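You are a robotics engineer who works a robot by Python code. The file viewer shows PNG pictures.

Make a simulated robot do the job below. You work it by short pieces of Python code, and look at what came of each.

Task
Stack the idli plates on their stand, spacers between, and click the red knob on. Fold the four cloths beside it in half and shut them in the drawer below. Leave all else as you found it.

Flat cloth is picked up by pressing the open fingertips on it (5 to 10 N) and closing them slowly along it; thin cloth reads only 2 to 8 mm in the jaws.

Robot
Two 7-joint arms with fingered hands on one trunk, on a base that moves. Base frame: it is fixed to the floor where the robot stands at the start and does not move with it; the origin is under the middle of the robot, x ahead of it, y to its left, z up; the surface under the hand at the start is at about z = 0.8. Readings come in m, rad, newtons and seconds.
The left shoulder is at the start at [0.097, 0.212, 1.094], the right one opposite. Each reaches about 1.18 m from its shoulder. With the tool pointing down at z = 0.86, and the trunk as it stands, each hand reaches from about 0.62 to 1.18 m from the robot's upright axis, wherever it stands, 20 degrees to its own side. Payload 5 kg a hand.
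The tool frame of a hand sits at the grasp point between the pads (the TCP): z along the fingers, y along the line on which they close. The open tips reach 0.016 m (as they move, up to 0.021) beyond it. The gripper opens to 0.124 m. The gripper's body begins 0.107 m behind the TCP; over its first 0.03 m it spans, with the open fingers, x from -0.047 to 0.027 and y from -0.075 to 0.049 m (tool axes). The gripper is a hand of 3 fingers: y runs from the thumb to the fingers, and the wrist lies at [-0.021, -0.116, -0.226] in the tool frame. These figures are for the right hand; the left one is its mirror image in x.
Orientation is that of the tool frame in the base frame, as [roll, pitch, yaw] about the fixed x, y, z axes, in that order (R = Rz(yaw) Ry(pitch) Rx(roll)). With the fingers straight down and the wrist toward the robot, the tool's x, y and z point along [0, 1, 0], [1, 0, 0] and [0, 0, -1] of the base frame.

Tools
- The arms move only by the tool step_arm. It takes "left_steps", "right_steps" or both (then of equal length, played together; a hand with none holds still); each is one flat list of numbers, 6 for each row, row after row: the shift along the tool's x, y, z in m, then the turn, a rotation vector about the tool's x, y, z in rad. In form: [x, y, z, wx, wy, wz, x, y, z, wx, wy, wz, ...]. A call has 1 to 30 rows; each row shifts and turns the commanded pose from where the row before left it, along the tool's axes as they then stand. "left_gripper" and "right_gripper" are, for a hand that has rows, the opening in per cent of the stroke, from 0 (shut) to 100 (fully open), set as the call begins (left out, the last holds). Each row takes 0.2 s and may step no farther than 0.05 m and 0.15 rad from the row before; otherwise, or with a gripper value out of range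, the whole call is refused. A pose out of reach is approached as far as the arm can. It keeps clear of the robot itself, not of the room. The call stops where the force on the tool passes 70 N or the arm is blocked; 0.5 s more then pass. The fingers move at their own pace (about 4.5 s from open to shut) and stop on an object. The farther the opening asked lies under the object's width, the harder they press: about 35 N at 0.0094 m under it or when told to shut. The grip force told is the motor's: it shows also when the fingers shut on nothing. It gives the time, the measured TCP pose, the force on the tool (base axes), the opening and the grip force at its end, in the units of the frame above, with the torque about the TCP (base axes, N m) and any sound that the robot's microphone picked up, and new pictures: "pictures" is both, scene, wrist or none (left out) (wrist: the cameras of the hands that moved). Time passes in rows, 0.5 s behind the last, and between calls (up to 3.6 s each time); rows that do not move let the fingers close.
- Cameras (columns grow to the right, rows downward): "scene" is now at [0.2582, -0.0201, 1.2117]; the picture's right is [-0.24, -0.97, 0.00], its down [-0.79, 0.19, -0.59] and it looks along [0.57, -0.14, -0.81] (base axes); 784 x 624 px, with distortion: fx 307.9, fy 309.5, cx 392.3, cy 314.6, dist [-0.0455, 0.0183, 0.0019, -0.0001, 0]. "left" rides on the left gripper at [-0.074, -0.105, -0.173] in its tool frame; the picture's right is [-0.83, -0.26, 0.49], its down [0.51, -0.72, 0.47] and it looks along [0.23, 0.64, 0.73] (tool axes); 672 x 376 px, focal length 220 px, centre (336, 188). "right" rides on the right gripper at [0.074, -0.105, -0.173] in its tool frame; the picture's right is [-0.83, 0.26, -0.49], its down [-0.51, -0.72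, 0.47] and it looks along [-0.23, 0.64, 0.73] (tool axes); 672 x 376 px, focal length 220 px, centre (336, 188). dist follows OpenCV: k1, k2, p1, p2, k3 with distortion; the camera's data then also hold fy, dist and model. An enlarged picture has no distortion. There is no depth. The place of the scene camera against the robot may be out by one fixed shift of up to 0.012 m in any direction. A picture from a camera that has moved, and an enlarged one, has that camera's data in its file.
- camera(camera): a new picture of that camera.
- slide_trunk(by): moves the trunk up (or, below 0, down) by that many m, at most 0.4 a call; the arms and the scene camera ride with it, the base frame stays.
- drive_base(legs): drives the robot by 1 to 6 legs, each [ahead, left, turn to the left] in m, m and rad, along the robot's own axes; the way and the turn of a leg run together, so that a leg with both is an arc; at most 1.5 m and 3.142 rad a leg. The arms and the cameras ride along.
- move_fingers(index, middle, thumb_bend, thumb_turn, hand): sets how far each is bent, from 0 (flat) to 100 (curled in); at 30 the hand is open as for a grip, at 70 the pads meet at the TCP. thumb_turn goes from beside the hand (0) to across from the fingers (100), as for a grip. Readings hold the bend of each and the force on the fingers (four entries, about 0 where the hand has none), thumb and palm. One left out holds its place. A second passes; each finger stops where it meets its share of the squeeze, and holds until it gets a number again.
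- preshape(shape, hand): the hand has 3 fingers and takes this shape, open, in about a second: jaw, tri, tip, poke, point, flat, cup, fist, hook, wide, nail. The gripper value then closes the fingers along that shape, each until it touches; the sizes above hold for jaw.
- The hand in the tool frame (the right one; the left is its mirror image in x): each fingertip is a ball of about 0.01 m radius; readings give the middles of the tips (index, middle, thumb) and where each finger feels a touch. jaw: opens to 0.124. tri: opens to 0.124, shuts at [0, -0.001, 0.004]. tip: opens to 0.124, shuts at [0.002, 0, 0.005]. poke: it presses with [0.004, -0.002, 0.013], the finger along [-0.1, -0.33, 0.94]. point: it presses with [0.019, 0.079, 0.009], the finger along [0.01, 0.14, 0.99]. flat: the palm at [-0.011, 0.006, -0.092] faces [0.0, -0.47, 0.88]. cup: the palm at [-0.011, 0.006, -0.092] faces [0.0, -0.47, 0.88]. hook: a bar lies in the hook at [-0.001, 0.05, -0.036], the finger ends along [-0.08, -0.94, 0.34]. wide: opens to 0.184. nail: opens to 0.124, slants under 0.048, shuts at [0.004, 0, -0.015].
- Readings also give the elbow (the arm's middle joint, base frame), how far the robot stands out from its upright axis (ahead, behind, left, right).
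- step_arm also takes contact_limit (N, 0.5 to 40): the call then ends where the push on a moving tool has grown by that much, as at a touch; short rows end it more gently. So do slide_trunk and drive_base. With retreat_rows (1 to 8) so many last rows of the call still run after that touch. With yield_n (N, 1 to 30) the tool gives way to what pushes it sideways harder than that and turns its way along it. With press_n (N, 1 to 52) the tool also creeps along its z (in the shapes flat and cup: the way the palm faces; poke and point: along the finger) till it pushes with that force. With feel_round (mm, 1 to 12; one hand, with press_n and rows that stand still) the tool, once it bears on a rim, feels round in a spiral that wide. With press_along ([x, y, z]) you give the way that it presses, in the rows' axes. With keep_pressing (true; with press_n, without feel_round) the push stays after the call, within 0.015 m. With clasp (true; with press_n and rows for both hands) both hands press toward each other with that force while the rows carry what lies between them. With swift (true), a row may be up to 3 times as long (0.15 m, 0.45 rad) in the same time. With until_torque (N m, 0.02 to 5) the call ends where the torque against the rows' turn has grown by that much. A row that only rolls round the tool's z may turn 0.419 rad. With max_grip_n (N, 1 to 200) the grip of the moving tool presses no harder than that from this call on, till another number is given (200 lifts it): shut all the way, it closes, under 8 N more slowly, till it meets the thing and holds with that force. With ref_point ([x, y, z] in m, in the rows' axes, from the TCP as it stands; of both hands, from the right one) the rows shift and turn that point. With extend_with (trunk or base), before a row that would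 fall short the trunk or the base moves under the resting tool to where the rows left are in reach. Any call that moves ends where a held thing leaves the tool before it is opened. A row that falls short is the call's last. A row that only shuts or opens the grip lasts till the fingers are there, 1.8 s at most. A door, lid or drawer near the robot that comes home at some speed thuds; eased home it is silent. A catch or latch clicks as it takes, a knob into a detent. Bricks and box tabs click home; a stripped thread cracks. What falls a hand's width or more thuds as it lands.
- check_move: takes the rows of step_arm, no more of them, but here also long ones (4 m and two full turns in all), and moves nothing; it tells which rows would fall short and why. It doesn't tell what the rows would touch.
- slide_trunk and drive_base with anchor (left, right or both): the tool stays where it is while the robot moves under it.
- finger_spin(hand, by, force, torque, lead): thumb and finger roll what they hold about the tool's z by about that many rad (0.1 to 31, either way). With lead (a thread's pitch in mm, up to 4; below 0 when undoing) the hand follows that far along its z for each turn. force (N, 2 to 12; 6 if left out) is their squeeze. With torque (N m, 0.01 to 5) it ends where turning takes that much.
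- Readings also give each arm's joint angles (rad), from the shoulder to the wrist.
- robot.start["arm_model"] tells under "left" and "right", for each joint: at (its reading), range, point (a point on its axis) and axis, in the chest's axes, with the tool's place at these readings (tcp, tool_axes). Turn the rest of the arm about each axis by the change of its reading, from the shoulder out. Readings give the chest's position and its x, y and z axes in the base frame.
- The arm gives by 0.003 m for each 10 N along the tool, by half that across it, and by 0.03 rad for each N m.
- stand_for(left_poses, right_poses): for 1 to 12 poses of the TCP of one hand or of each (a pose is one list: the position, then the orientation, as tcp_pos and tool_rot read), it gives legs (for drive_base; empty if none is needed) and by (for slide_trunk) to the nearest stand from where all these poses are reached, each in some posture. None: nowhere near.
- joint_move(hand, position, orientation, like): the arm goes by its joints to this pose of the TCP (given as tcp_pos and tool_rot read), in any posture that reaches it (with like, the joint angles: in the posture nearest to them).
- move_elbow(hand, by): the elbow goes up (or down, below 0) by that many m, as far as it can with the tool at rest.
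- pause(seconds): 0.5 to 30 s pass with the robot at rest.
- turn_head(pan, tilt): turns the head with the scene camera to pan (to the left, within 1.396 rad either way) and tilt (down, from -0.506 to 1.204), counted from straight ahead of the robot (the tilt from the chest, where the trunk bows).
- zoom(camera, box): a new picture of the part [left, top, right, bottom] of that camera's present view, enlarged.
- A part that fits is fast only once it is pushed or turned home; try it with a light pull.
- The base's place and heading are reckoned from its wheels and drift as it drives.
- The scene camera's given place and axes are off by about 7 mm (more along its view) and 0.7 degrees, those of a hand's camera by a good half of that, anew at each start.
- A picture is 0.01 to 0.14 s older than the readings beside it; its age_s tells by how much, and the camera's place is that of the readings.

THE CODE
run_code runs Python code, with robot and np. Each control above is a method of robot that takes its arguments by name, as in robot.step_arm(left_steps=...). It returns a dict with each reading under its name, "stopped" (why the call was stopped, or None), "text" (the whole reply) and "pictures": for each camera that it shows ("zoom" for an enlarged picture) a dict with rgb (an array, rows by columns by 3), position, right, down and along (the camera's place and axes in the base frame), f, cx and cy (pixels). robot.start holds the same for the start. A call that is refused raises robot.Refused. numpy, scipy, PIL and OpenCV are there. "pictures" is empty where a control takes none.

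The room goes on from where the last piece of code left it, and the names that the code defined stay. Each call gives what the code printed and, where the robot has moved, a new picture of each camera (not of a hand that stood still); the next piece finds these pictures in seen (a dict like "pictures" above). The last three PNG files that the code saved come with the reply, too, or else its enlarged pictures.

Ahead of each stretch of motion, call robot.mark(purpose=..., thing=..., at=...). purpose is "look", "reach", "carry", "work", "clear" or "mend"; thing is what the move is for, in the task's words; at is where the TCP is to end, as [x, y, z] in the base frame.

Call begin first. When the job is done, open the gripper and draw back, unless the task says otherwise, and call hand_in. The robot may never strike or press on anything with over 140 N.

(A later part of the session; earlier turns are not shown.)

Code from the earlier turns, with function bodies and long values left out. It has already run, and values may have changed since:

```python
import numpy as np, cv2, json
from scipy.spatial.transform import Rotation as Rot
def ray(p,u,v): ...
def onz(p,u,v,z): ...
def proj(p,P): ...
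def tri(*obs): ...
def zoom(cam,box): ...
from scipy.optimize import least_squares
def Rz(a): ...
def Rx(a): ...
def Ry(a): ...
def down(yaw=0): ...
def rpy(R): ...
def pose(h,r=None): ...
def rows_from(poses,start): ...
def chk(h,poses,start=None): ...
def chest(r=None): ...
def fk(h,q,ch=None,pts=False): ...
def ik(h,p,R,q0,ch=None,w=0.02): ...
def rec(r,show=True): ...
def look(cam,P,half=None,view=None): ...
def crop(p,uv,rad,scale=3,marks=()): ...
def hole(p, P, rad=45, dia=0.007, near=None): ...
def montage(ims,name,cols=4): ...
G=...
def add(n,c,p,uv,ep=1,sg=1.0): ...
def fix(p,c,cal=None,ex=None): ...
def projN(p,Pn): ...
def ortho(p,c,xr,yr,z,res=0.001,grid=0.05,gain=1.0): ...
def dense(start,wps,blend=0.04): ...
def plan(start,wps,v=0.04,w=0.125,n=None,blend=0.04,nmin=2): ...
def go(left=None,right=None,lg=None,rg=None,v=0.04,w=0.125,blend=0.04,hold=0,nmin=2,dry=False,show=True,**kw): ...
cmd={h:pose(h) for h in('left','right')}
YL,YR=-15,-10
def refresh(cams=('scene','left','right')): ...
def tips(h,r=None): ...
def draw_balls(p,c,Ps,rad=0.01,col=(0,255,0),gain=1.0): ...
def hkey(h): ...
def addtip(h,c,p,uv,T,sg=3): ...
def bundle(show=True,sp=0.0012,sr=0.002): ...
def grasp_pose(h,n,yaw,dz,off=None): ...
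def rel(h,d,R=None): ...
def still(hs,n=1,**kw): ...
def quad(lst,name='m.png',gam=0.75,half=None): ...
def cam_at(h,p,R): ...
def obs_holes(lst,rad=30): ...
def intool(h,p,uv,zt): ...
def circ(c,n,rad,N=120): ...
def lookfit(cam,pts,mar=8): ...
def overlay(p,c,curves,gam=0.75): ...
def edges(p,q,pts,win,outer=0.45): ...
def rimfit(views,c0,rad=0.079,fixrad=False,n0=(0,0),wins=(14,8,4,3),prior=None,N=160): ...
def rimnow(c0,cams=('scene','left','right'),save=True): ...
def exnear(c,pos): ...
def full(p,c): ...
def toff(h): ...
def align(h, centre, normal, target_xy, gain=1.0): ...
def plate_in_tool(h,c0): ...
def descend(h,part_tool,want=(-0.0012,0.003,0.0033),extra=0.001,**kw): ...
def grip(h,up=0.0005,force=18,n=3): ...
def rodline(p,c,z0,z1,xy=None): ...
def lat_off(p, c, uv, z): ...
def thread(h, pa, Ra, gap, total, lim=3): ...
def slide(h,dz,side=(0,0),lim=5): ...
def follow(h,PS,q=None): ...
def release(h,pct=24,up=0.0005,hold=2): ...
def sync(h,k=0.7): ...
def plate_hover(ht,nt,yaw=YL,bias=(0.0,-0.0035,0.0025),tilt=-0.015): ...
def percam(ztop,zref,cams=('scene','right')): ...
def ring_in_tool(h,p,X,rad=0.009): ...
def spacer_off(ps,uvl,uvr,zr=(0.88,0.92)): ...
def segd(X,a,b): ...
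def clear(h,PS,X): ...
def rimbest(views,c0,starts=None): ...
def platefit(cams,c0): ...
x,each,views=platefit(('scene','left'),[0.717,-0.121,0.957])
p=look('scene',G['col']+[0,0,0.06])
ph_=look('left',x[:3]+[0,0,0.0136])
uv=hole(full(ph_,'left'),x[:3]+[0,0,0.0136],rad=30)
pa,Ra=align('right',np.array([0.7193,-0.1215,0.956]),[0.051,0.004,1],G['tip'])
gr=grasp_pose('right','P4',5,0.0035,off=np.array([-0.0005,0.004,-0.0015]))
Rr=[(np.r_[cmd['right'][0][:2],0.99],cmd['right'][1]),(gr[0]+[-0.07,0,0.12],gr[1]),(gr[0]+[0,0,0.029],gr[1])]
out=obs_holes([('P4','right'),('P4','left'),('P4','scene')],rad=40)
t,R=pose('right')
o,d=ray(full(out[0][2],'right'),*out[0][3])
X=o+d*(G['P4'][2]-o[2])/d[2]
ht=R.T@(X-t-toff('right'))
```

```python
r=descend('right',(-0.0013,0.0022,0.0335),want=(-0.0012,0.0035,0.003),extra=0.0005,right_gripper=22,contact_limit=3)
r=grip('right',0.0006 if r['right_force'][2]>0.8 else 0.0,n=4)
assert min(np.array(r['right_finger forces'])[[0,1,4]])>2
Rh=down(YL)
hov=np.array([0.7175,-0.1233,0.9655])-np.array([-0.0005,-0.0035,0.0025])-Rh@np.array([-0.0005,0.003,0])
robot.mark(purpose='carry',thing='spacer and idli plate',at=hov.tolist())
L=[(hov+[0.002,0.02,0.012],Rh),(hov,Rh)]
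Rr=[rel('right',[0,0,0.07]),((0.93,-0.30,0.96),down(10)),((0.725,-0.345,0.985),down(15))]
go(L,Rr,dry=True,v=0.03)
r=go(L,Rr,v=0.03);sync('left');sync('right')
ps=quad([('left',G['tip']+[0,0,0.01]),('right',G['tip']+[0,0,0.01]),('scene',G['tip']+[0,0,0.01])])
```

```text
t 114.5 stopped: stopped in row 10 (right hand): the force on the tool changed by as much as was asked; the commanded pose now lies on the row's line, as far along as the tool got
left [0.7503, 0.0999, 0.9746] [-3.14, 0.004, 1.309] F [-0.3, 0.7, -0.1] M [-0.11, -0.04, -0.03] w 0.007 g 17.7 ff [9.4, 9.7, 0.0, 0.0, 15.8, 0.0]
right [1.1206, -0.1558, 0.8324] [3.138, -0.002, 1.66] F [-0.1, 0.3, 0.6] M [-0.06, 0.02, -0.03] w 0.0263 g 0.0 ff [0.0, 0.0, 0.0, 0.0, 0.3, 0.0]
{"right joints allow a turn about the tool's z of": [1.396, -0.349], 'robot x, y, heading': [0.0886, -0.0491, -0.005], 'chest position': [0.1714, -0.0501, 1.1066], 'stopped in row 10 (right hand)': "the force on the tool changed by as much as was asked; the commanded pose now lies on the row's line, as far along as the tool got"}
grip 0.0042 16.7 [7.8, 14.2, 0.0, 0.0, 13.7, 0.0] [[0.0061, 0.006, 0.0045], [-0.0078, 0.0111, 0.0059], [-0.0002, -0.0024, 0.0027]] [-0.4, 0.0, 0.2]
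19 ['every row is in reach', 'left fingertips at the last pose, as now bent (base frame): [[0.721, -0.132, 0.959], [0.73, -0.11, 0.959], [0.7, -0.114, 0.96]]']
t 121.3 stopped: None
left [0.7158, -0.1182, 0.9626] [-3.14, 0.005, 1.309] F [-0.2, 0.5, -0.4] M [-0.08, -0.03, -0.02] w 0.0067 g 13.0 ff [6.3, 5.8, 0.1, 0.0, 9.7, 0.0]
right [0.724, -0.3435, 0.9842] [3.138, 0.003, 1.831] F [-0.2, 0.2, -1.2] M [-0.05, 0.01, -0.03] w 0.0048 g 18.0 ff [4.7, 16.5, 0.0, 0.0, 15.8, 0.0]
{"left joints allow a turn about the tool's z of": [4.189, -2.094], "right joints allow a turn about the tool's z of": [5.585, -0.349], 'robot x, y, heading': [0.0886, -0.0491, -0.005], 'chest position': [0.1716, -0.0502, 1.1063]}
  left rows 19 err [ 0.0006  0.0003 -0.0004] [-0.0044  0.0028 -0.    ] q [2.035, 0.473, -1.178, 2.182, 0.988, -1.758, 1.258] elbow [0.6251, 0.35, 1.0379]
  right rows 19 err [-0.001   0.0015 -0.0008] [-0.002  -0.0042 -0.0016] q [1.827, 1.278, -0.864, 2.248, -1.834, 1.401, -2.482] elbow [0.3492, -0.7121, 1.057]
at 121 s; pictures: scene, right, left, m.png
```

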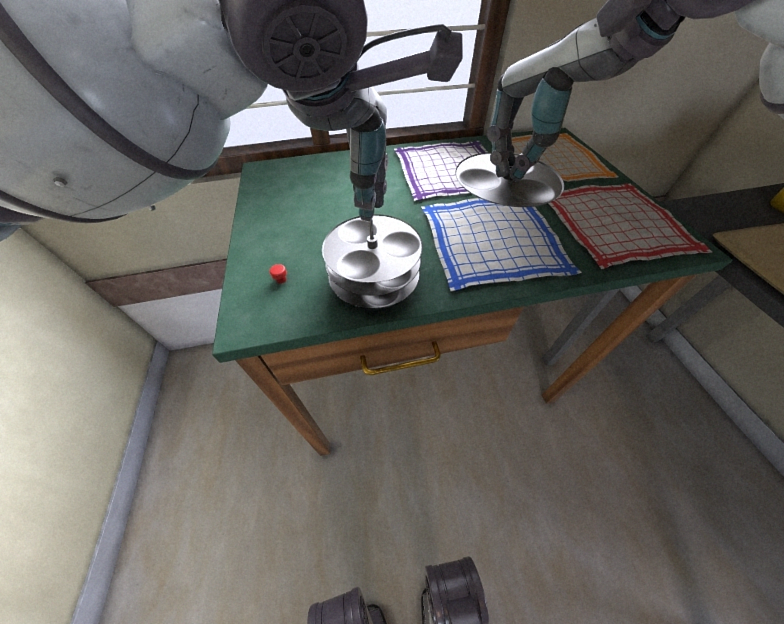

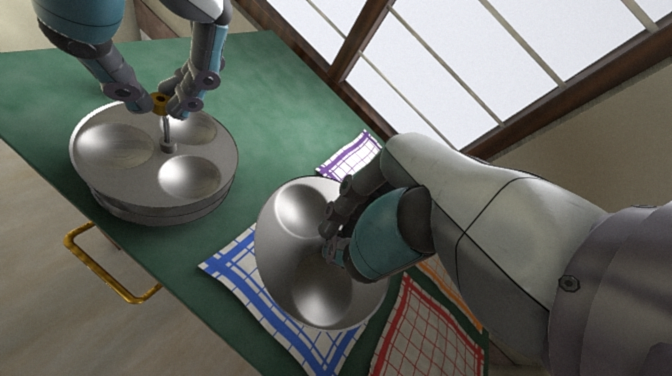

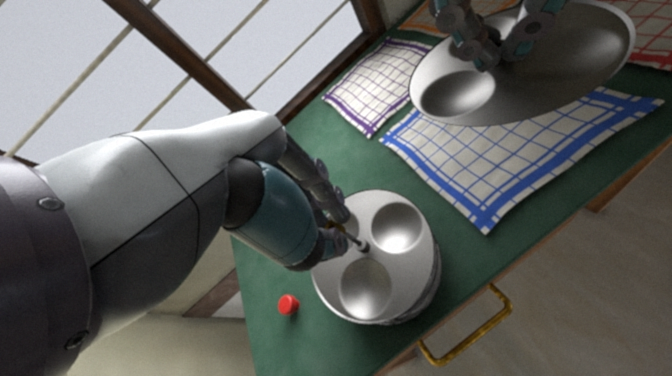

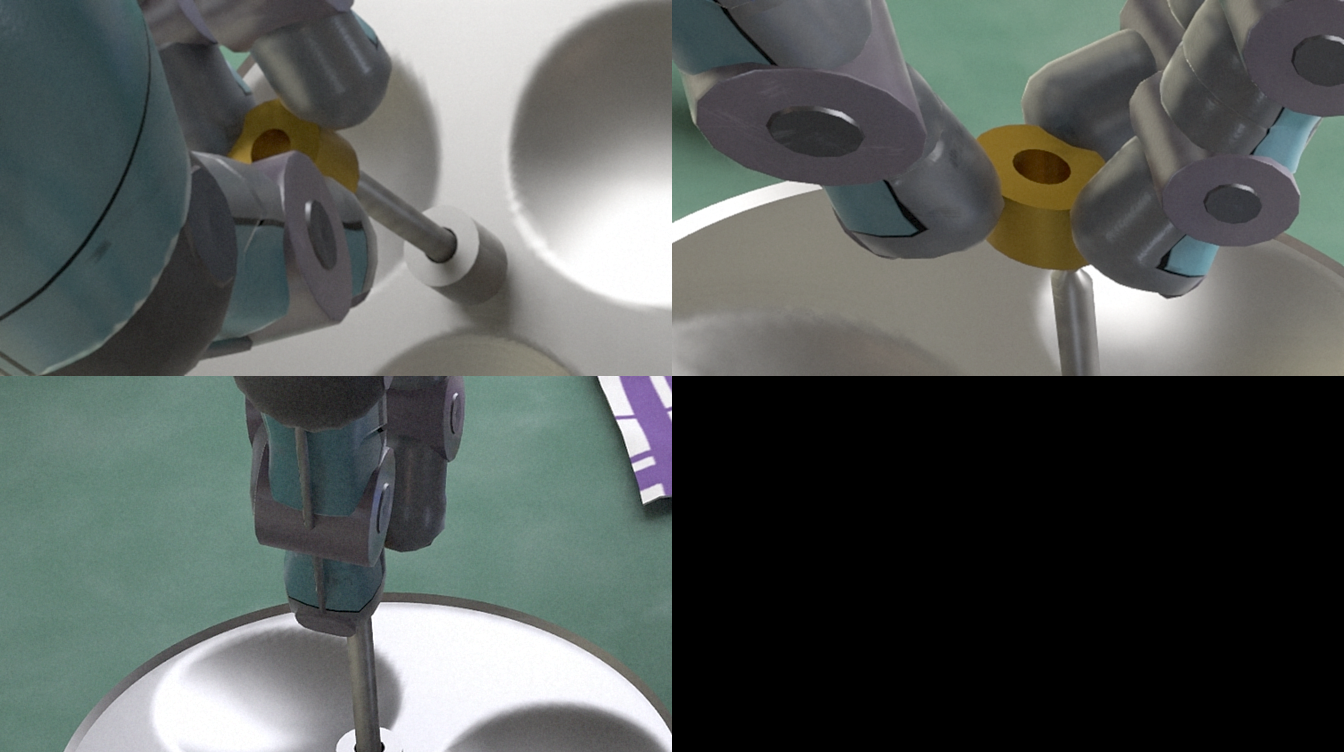

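```python
off,X,sl_,so=spacer_off(ps,(270,150),(369.5,166),(0.905,0.932))
print(ring_in_tool('left',ps[0],X))
```

```text
left rod off mm 0.73 +- 0.05 width 5.7 n 25 28
right rod off mm 0.82 +- 0.03 width 5.9 n 20 20
scene rod off mm -0.5 +- 0.12 width 5.9 n 25 31
lat -0.002973138045075237 -0.002507583036214194 top hole minus rod [-0.0012  0.0028]
[ 0.717  -0.121   0.9612] [0.0001, 0.0001]
ring [ 0.717  -0.1214  0.9612 -0.1414  0.002   0.0081] 43 67
[-0.0003  0.0002  0.0024]
at 121 s; pictures: m.png
```

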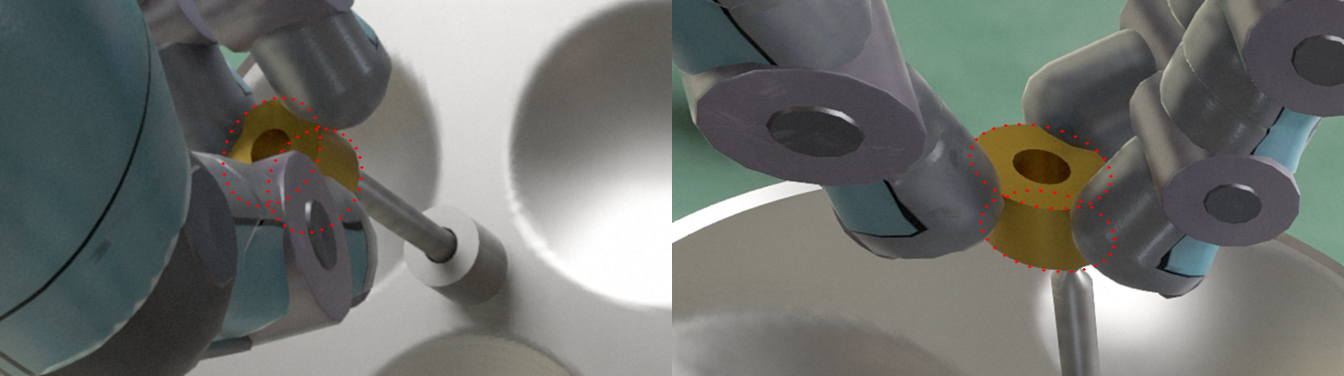

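```python
robot.mark(purpose='carry',thing='spacer',at=(cmd['left'][0]-[0,0,0.049]).tolist())
r=thread('left',cmd['left'][0]+[0.0012,-0.0028,0],cmd['left'][1],0.007,0.049,lim=4)
ps=quad([('left',pose('left')[0]),('right',pose('left')[0])])
```

```text
1: None [0.7169, -0.121, 0.9214] [-0.2, 0.5, -0.3]
2: stopped in row 7 (left hand): the force on the tool changed by as much as was asked; the commanded pose now lies on the row's line, as far along as the tool got [0.7167, -0.1213, 0.9136] [-0.3, 0.4, 1.0] went 0.04912000000000005 of 0.049
at 126 s; pictures: scene, left, m.png
```

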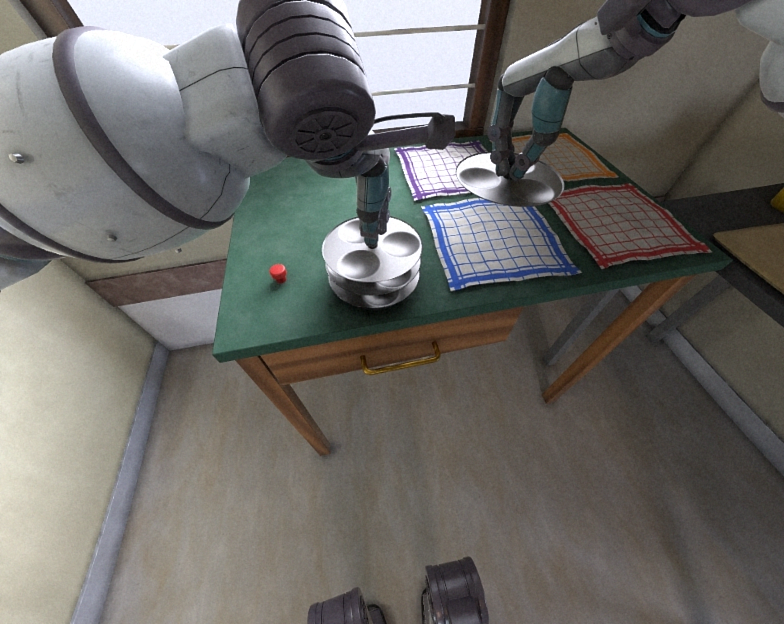

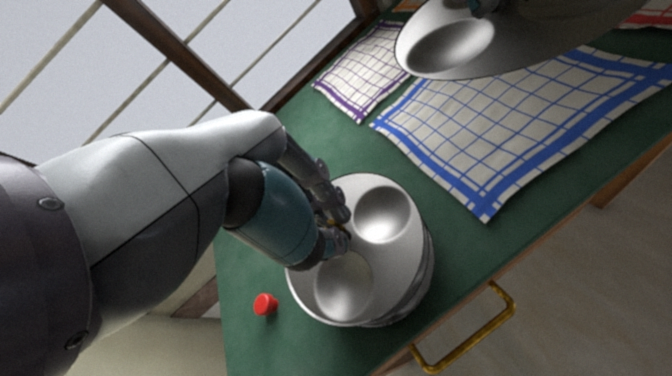

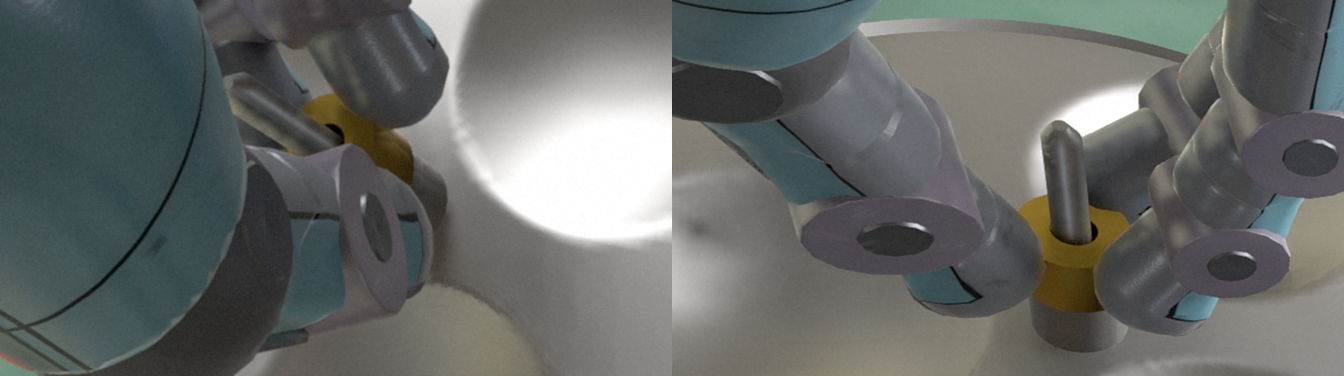

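```python
robot.mark(purpose='clear',thing='spacer',at=[0.7167,-0.1213,0.97])
release('left',pct=24)
gl=grasp_pose('left','K',YL,-0.001,off=np.array([0.0015,-0.0035,0.001]))
robot.mark(purpose='reach',thing='red knob',at=gl[0].tolist())
L=[(np.r_[cmd['left'][0][:2],0.985],cmd['left'][1]),(gl[0]+[0,0,0.14],gl[1]),(gl[0]+[0,0,0.032],gl[1])]
r=go(L,lg=36,blend=0.03);sync('left',1)
ps=quad([('left',G['K']),('right',G['K']),('scene',G['K'])])
```

```text
released 0.03 [0.0, 0.2, 0.1] None
t 130.4 stopped: None
left [0.7601, 0.0481, 0.8564] [-3.141, -0.003, 1.307] F [-0.3, 0.3, 0.2] M [-0.04, -0.03, 0.0] w 0.0442 g 0.0 ff [0.0, 0.0, 0.1, 0.1, 0.0, 0.0]
right [0.7241, -0.3438, 0.9846] [3.14, 0.003, 1.829] F [0.0, 0.3, -1.0] M [-0.05, 0.02, -0.03] w 0.0045 g 18.3 ff [7.7, 18.5, 0.0, 0.1, 16.6, 0.1]
{"left joints allow a turn about the tool's z of": [4.014, -1.92], 'robot x, y, heading': [0.0886, -0.0491, -0.005], 'chest position': [0.1714, -0.05, 1.1059]}
  left rows 11 err [ 0.0007  0.0005 -0.    ] [ 0.0031 -0.0002 -0.002 ] q [1.813, 0.862, -1.162, 2.231, 0.894, -1.464, 1.0] elbow [0.505, 0.5031, 0.982]
at 130 s; pictures: scene, left, m.png
```

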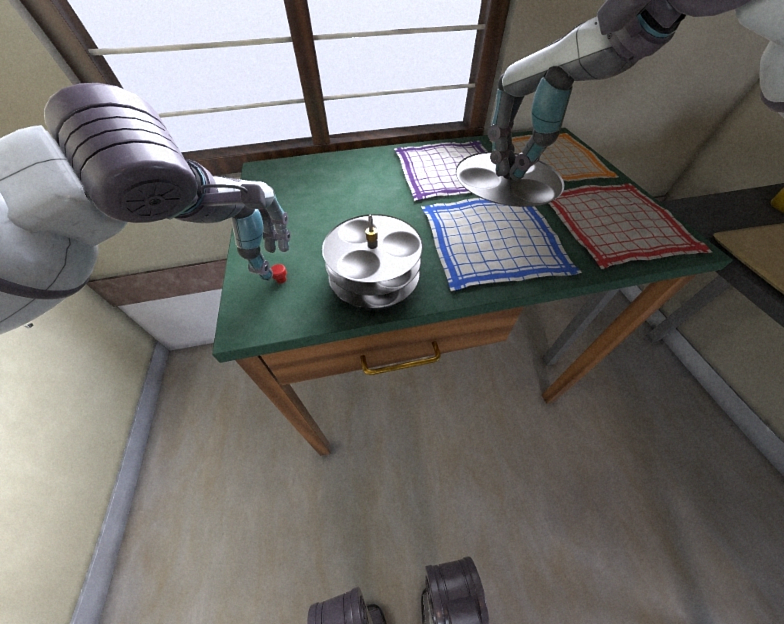

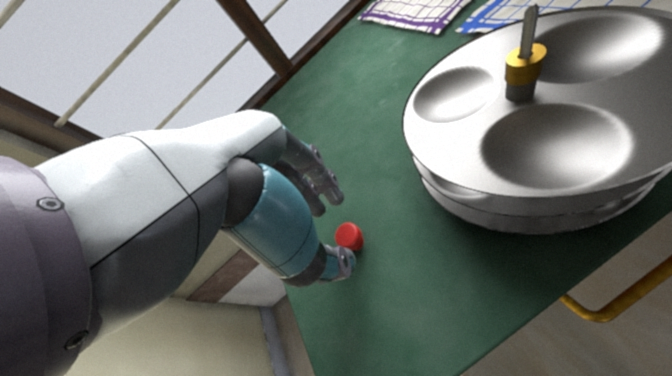

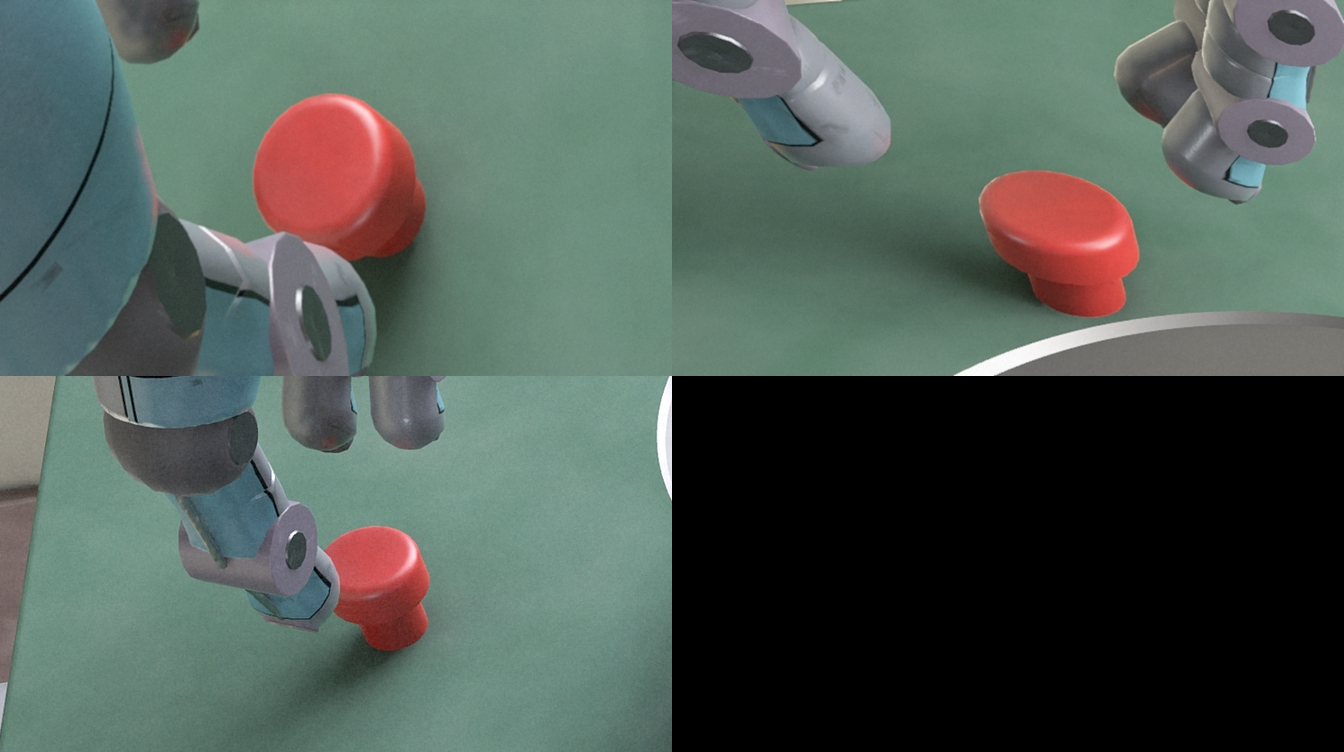

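```python
def redpts(p,step=4):
    im=cv2.GaussianBlur(p['rgb'].astype(np.float32),(0,0),1.0);r,g,b=im[...,0],im[...,1],im[...,2]
    m=((r-g)/(r+g+10)>0.17)&(r-b>20)&(g-b<0.25*(r-b)+4)
    m=cv2.morphologyEx(m.astype(np.uint8),cv2.MORPH_CLOSE,np.ones((7,7),np.uint8))
    cs,_=cv2.findContours(m,cv2.RETR_EXTERNAL,cv2.CHAIN_APPROX_NONE)
    cs=[c for c in cs if cv2.contourArea(c)>300]
    return np.vstack([c[::step,0] for c in cs]).astype(float)
def knob_hulls(q,c,n,dim):
    Rh,th,Rs,H=dim;n=np.array([n[0],n[1],1.]);n/=np.linalg.norm(n);e=0.002
    prof=[(Rh-e,0),(Rh-0.3*e,0.3*e),(Rh,e),(Rh,th-e*0.5),(Rh-e*0.5,th)]
    hs=[]
    for pr in(prof,[(Rs,th),(Rs,H)]):
        X=np.vstack([circ(c-n*z,n,r_,48) for r_,z in pr]);u,v=projN(q,X)
        hs.append(cv2.convexHull(np.stack([u,v],1).astype(np.float32)))
    return hs
def knobfit(views,c0,dim,free_dim=False,tiltw=100,scales=(6,3,1.2)):
    D=[(full(p,c),redpts(p)) for c,p in views]
    def f(y):
        res=[];dm=y[5:9] if free_dim else dim
        for q,pts in D:
            hs=knob_hulls(q,y[:3],y[3:5],dm)
            res+=[max(cv2.pointPolygonTest(h,(float(a),float(b)),True) for h in hs) for a,b in pts]
        return np.r_[res,y[3:5]*tiltw]
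    y=np.r_[c0,0,0,dim] if free_dim else np.r_[c0,0,0]
    sc=np.array([1e-3]*3+[1e-2]*2+[1e-3]*4)[:len(y)]
    for s in scales:
        y0=y.copy();o=least_squares(lambda d:f(y0+(d-1)*sc*10),np.ones(len(y)),diff_step=2e-3,loss='cauchy',f_scale=s);y=y0+(o.x-1)*sc*10
    e=f(y);print('knob',y,(np.abs(e)<1.5).sum(),len(e))
    ims=[]
    for (c,p),(q,_) in zip(views,D):
        im=(255*(p['rgb']/255.)**0.75).astype(np.uint8).copy()
        for h in knob_hulls(q,y[:3],y[3:5],y[5:9] if free_dim else dim): cv2.polylines(im,[np.round(h*16).astype(np.int32)],True,(0,255,255),1,cv2.LINE_AA,4)
        ims.append(im if c!='scene' else im[127:503,56:728])
    montage(ims,'m.png',2);return y
y=knobfit(list(zip(('left','right','scene'),ps)),G['K'],(0.0135,0.012,0.008,0.026),True,tiltw=3000)
KD=y[5:9];t,R=pose('left');kt=R.T@(y[:3]-t-toff('left'));print(kt)
```

```text
knob [ 0.7626  0.0427  0.8281  0.     -0.0001  0.0136  0.0137  0.0094  0.0267] 162 320
[-0.0021  0.001   0.0291]
at 130 s; pictures: m.png
```

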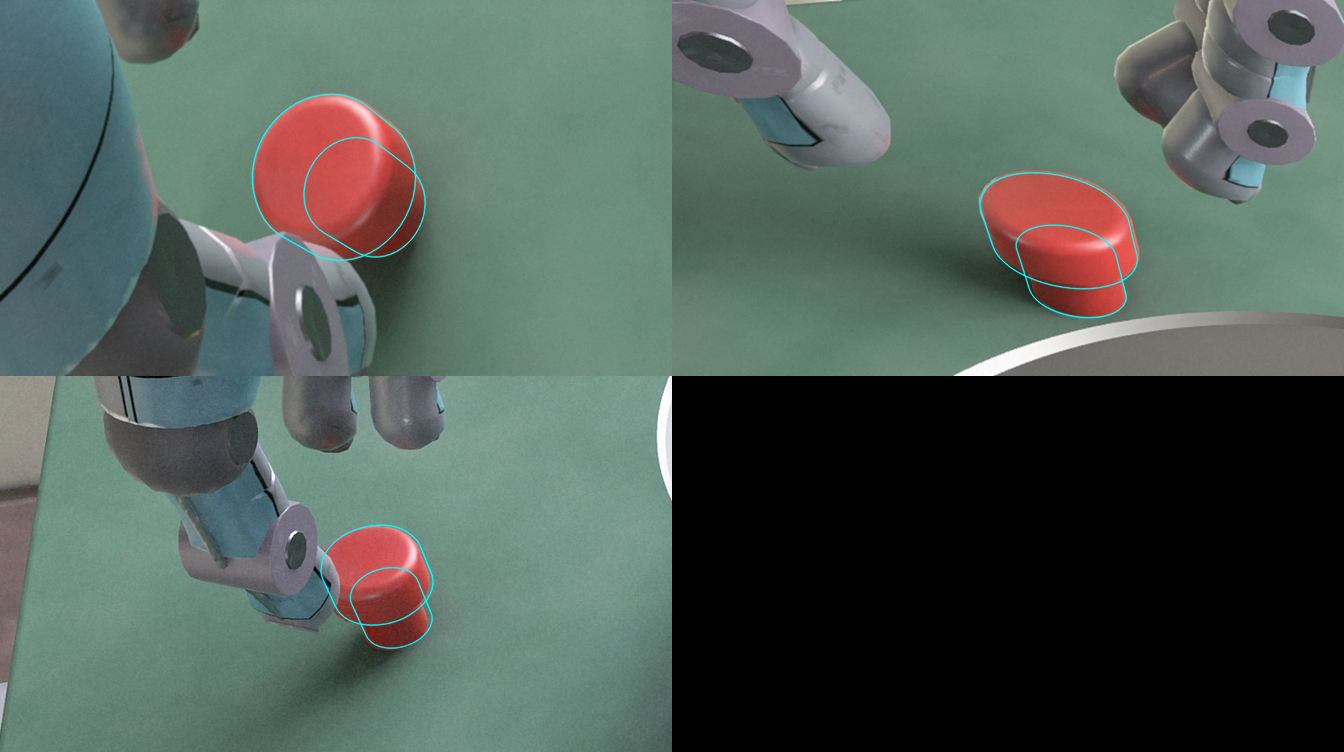

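```python
t,R=pose('left');tg=cmd['left'][0]+R@(kt-np.array([-0.001,0.002,-0.0005]))
r=go([(tg+[0,0,0.015],cmd['left'][1]),(tg,cmd['left'][1])],v=0.008,contact_limit=4,show=False);print(r['stopped'],r['left_tcp_pos'])
r=grip('left',0,force=25,n=4)
assert min(np.array(r['left_finger forces'])[[0,1,4]])>2
refresh();t,R=pose('right');c0=t+toff('right')+R@np.array([-0.001,0.005,0.017])
x,each,views=platefit(('scene','right'),c0)
```

```text
None [0.7589, 0.047, 0.8265]
grip 0.0171 17.6 [7.3, 6.5, 0.1, 0.0, 16.1, 0.0] [[-0.007, 0.0101, 0.0065], [0.009, 0.0089, 0.0045], [0.0002, -0.0145, 0.0041]] [-0.4, 0.4, 0.0]
joint [ 0.7253 -0.339   0.9689  0.0017  0.0014  0.08  ] 120 184
scene [ 0.7244 -0.3385  0.9695  0.0027  0.0008  0.08  ] 77 112
right [ 0.7263 -0.3408  0.9664 -0.021  -0.0061  0.08  ] 61 84
at 135 s; pictures: scene, left, m.png
```

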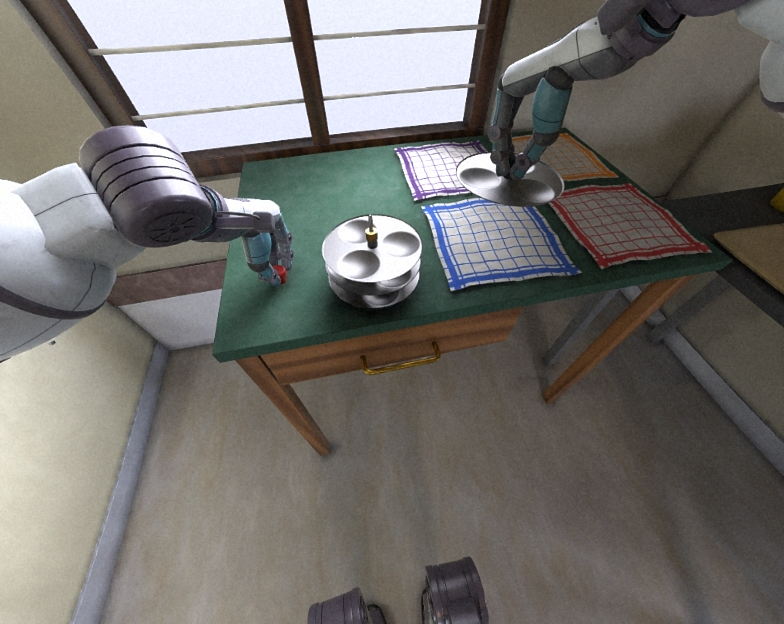

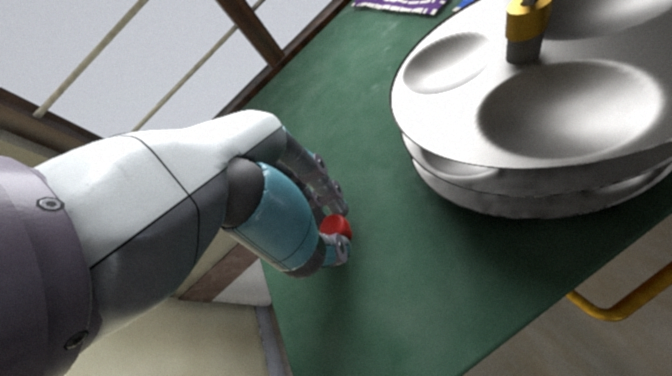

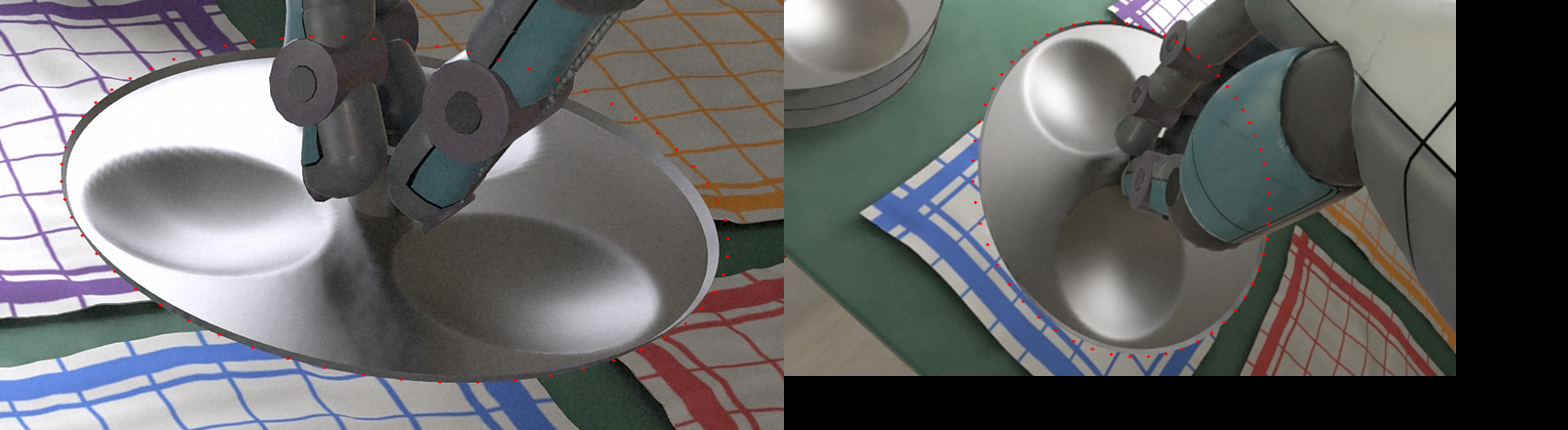

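```python
Rh=Ry(-1.5)@down(15);ph=np.array([0.7142,-0.1258,0.9745])
robot.mark(purpose='carry',thing='idli plate and red knob',at=ph.tolist())
L=[rel('left',[0,0.01,0.07]),((0.75,0.10,0.98),down(YL))]
Rr=[(ph+[0,-0.02,0.012],Rh),(ph,Rh)]
r=go(L,Rr,v=0.03);sync('left');sync('right')
refresh();x,each,views=platefit(('scene','left'),[0.7175,-0.123,0.957])
```

```text
t 136.9 stopped: None
left [0.75, 0.1009, 0.9799] [-3.141, -0.003, 1.307] F [-0.2, 0.5, -0.1] M [-0.09, -0.03, -0.02] w 0.0171 g 17.3 ff [7.2, 6.4, 0.0, 0.0, 16.1, 0.0]
right [0.7147, -0.1256, 0.9736] [3.117, 0.009, 1.836] F [-0.2, 0.1, -0.8] M [-0.05, 0.02, -0.02] w 0.005 g 17.8 ff [7.6, 17.9, 0.0, 0.1, 15.0, 0.0]
{"left joints allow a turn about the tool's z of": [3.84, -2.269], "right joints allow a turn about the tool's z of": [5.236, -0.698], 'robot x, y, heading': [0.0886, -0.0492, -0.005], 'chest position': [0.1716, -0.0501, 1.1057]}
  left rows 10 err [ 0.      0.0009 -0.0001] [ 0.0031 -0.0002 -0.002 ] q [1.965, 0.949, -1.021, 2.234, 1.155, -1.56, 0.908] elbow [0.4881, 0.5331, 1.043]
  right rows 10 err [ 0.0005  0.0002 -0.0009] [-0.0023  0.0001  0.0035] q [1.946, 0.787, -1.019, 2.316, -2.082, 1.691, -2.072] elbow [0.54, -0.579, 1.0241]
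joint [ 0.718  -0.1228  0.9565 -0.0048 -0.0216  0.0799] 184 227
scene [ 0.7186 -0.1229  0.9561 -0.0049 -0.0212  0.08  ] 121 135
left [ 0.7185 -0.1238  0.9554 -0.0097 -0.0228  0.08  ] 70 94
at 137 s; pictures: scene, right, left, m.png
```

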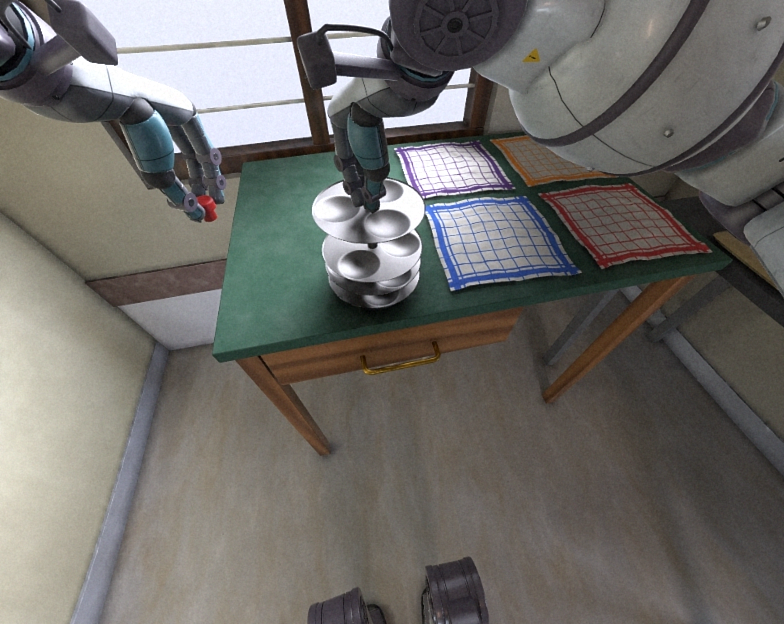

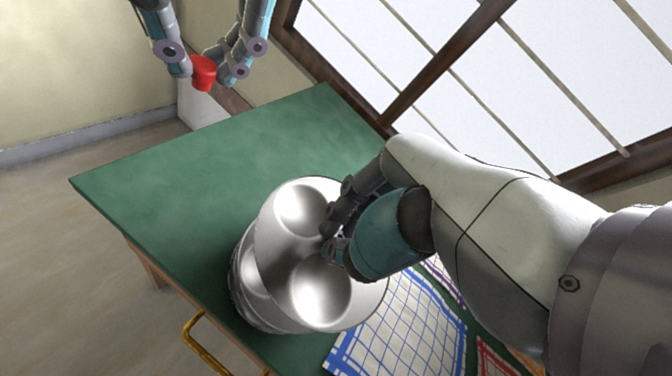

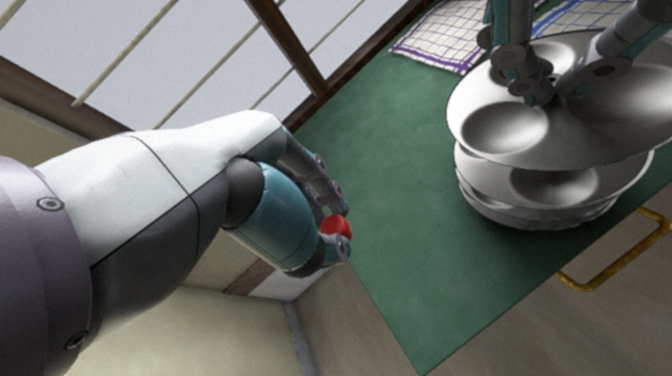

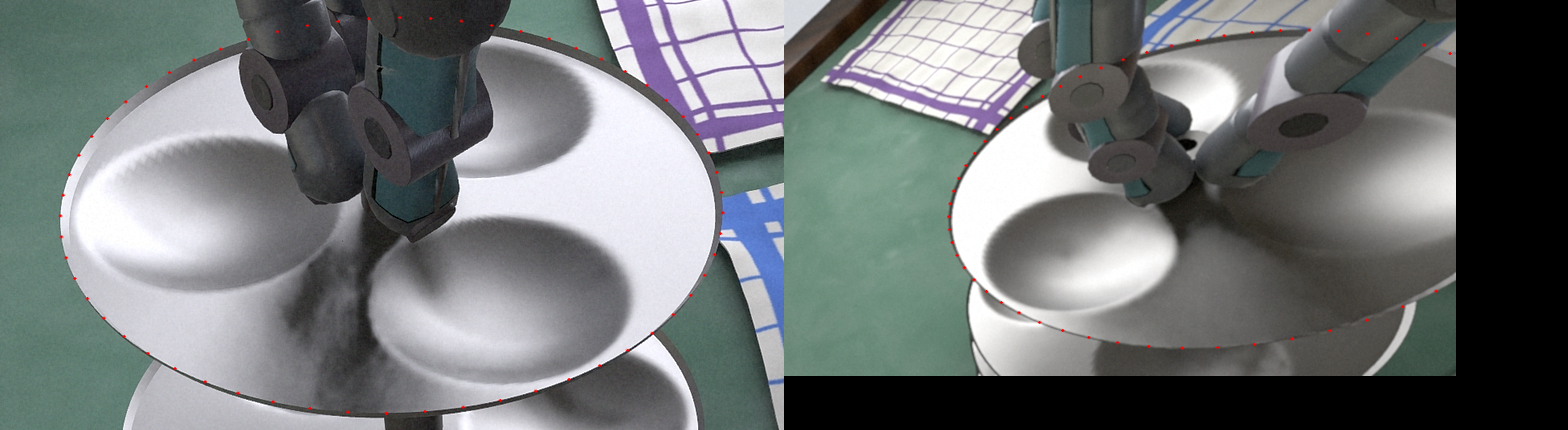

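```python
pa,Ra=align('right',np.array([0.7184,-0.1232,0.956]),[-0.006,-0.022,1],G['tip'])
print(pa-cmd['right'][0])
robot.mark(purpose='carry',thing='idli plate',at=(pa-[0,0,0.042]).tolist())
r=thread('right',pa,Ra,0.013,0.0417,lim=4)
ps=quad([('left',pose('right')[0]),('right',pose('right')[0])])
```

```text
[-0.0008  0.0003  0.    ]
1: None [0.7143, -0.1255, 0.9406] [-0.1, 0.4, -0.7]
2: stopped in row 8 (right hand): the force on the tool changed by as much as was asked; the commanded pose now lies on the row's line, as far along as the tool got [0.7139, -0.125, 0.9317] [-0.3, 0.2, 0.4] went 0.04217000000000004 of 0.0417
at 141 s; pictures: scene, right, m.png
```

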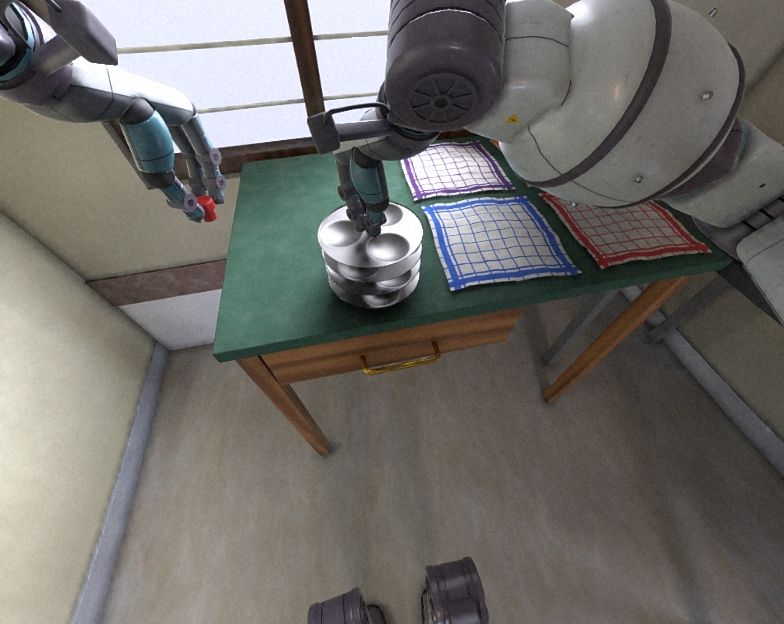

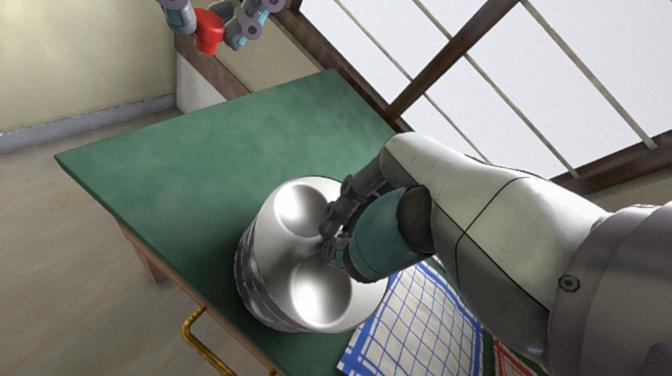

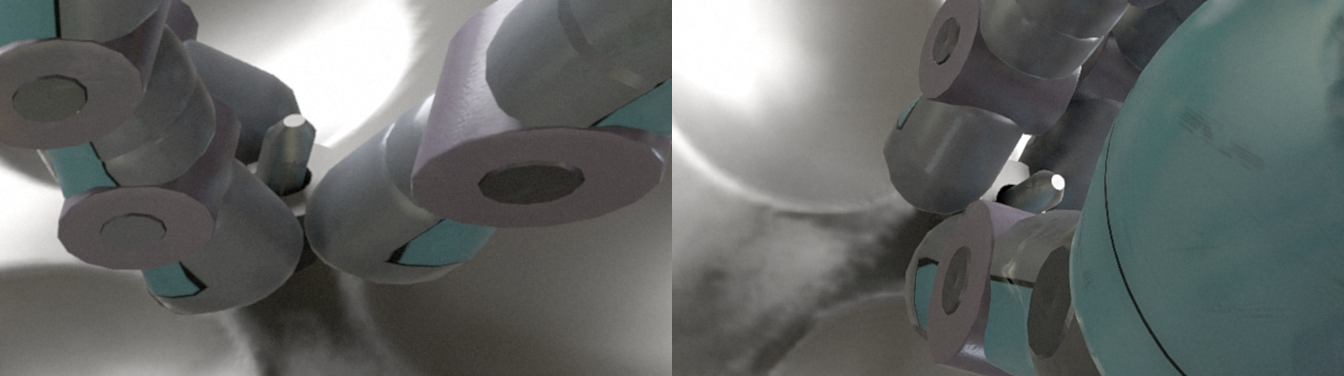

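```python
robot.mark(purpose='clear',thing='idli plate',at=[0.715,-0.335,0.975])
release('right',pct=26)
Rh=down(YL);hov=np.array([0.7175,-0.1233,0.9785])-np.array([-0.0005,-0.0025,0.0025])-Rh@np.array([-0.0005,0.001,0])
PR=plan(cmd['right'],[(np.r_[cmd['right'][0][:2],0.985],cmd['right'][1]),((0.715,-0.335,0.975),down(15))],n=11,blend=0.025)
PL=plan(cmd['left'],[(hov,Rh)],n=10)
PR=PR+[PR[-1]]*3;PL=[cmd['left']]*4+PL
print(min(np.linalg.norm(a[0]-b[0]) for a,b in zip(PL,PR)))
def play(PL=None,PR=None,show=True,**kw):
    PS={h:x for h,x in(('left',PL),('right',PR)) if x is not None}
    r=rec(robot.step_arm(**{h+'_steps':rows_from(PS[h],cmd[h]) for h in PS},**kw),show)
    for h in PS:
        m=pose(h);cmd[h]=PS[h][-1];e=m[0]-cmd[h][0]
        if show: print(' ',h,'err',e,Rot.from_matrix(m[1]@cmd[h][1].T).as_rotvec(),'q',r[h+'_joint angles'],'elbow',r[h+'_elbow'])
        if r['stopped'] or np.linalg.norm(e)>0.01: cmd[h]=m
    return r
robot.mark(purpose='carry',thing='red knob',at=hov.tolist())
r=play(PL,PR);sync('left');sync('right')
ps=quad([('left',G['tip']+[0,0,0.018]),('right',G['tip']+[0,0,0.018]),('scene',G['tip']+[0,0,0.018])])
```

```text
released 0.0322 [-0.6, 0.4, 0.7] None
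0.21495499597146053
t 146.6 stopped: None
left [0.7169, -0.1197, 0.9759] [-3.141, -0.003, 1.309] F [-0.1, 0.9, 0.1] M [-0.15, 0.0, -0.06] w 0.0165 g 18.1 ff [7.7, 6.5, 0.0, 0.0, 15.9, 0.0]
right [0.7143, -0.3352, 0.9746] [3.14, 0.005, 1.831] F [-0.1, 0.5, 0.4] M [-0.09, 0.03, -0.04] w 0.0311 g 0.1 ff [0.1, 0.0, 0.0, 0.1, 0.1, 0.0]
{"left joints allow a turn about the tool's z of": [4.189, -2.094], "right joints allow a turn about the tool's z of": [5.585, -0.349], 'robot x, y, heading': [0.0886, -0.0491, -0.005], 'chest position': [0.1717, -0.0503, 1.1051]}
  left err [-0.0003  0.0004 -0.0001] [ 0.0031 -0.0002  0.    ] q [2.056, 0.461, -1.166, 2.171, 1.007, -1.777, 1.251] elbow [0.629, 0.3451, 1.0461]
  right err [-0.0007 -0.0002 -0.0004] [-0.0044 -0.0028 -0.0016] q [1.799, 1.278, -0.848, 2.283, -1.852, 1.407, -2.452] elbow [0.348, -0.7119, 1.052]
at 147 s; pictures: scene, right, left, m.png
```

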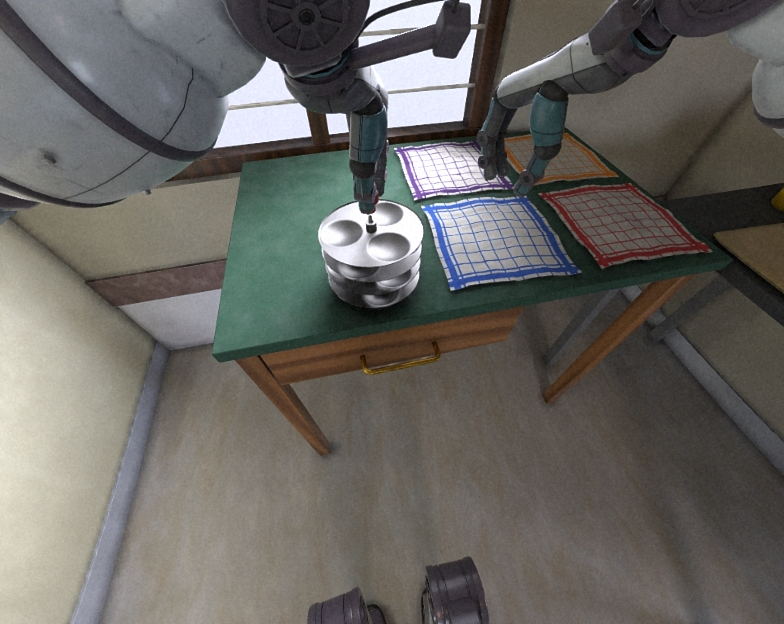

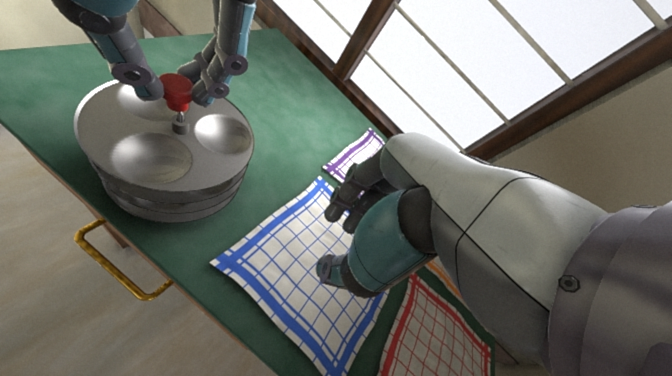

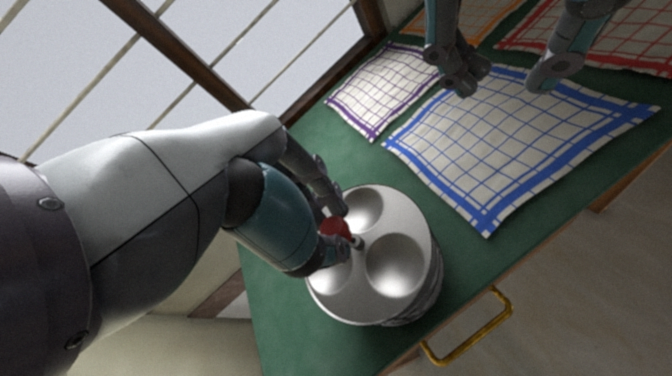

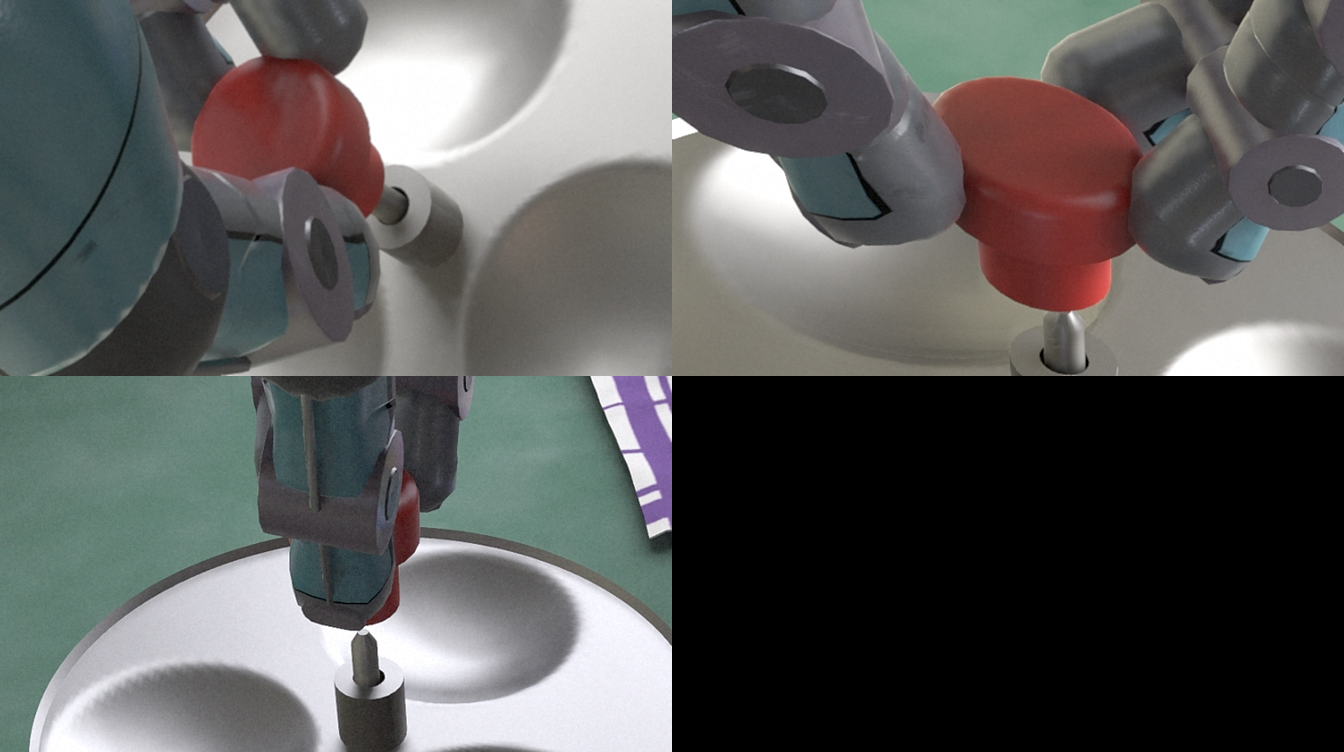

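```python
def shifted(p,c,X,uv):
    d=np.array(uv,float)-proj(full(p,c),X);print(c,'shift',d);q=dict(p);q['cx']=p['cx']+d[0];q['cy']=p['cy']+d[1];return q
top=np.r_[G['tip'][:2],0.9283]
views=[('left',shifted(ps[0],'left',top,(392,204.5))),('right',shifted(ps[1],'right',top,(392,358))),('scene',shifted(ps[2],'scene',G['tip'],(363+56,256.5+127)))]
y=knobfit(views,np.r_[G['tip'][:2],0.979],KD,tiltw=20)
n=np.array([y[3],y[4],1]);n/=np.linalg.norm(n);bot=y[:3]-n*KD[3];print('bottom minus tip',bot-G['tip'])
```

```text
left shift [ 2.6426 -6.0515]
right shift [2.7312 3.9427]
scene shift [-2.2004 -0.6087]
knob [ 0.7162 -0.1216  0.9765  0.0051  0.0122] 164 398
bottom minus tip [-0.0014  0.0013  0.0099]
at 147 s; pictures: m.png
```

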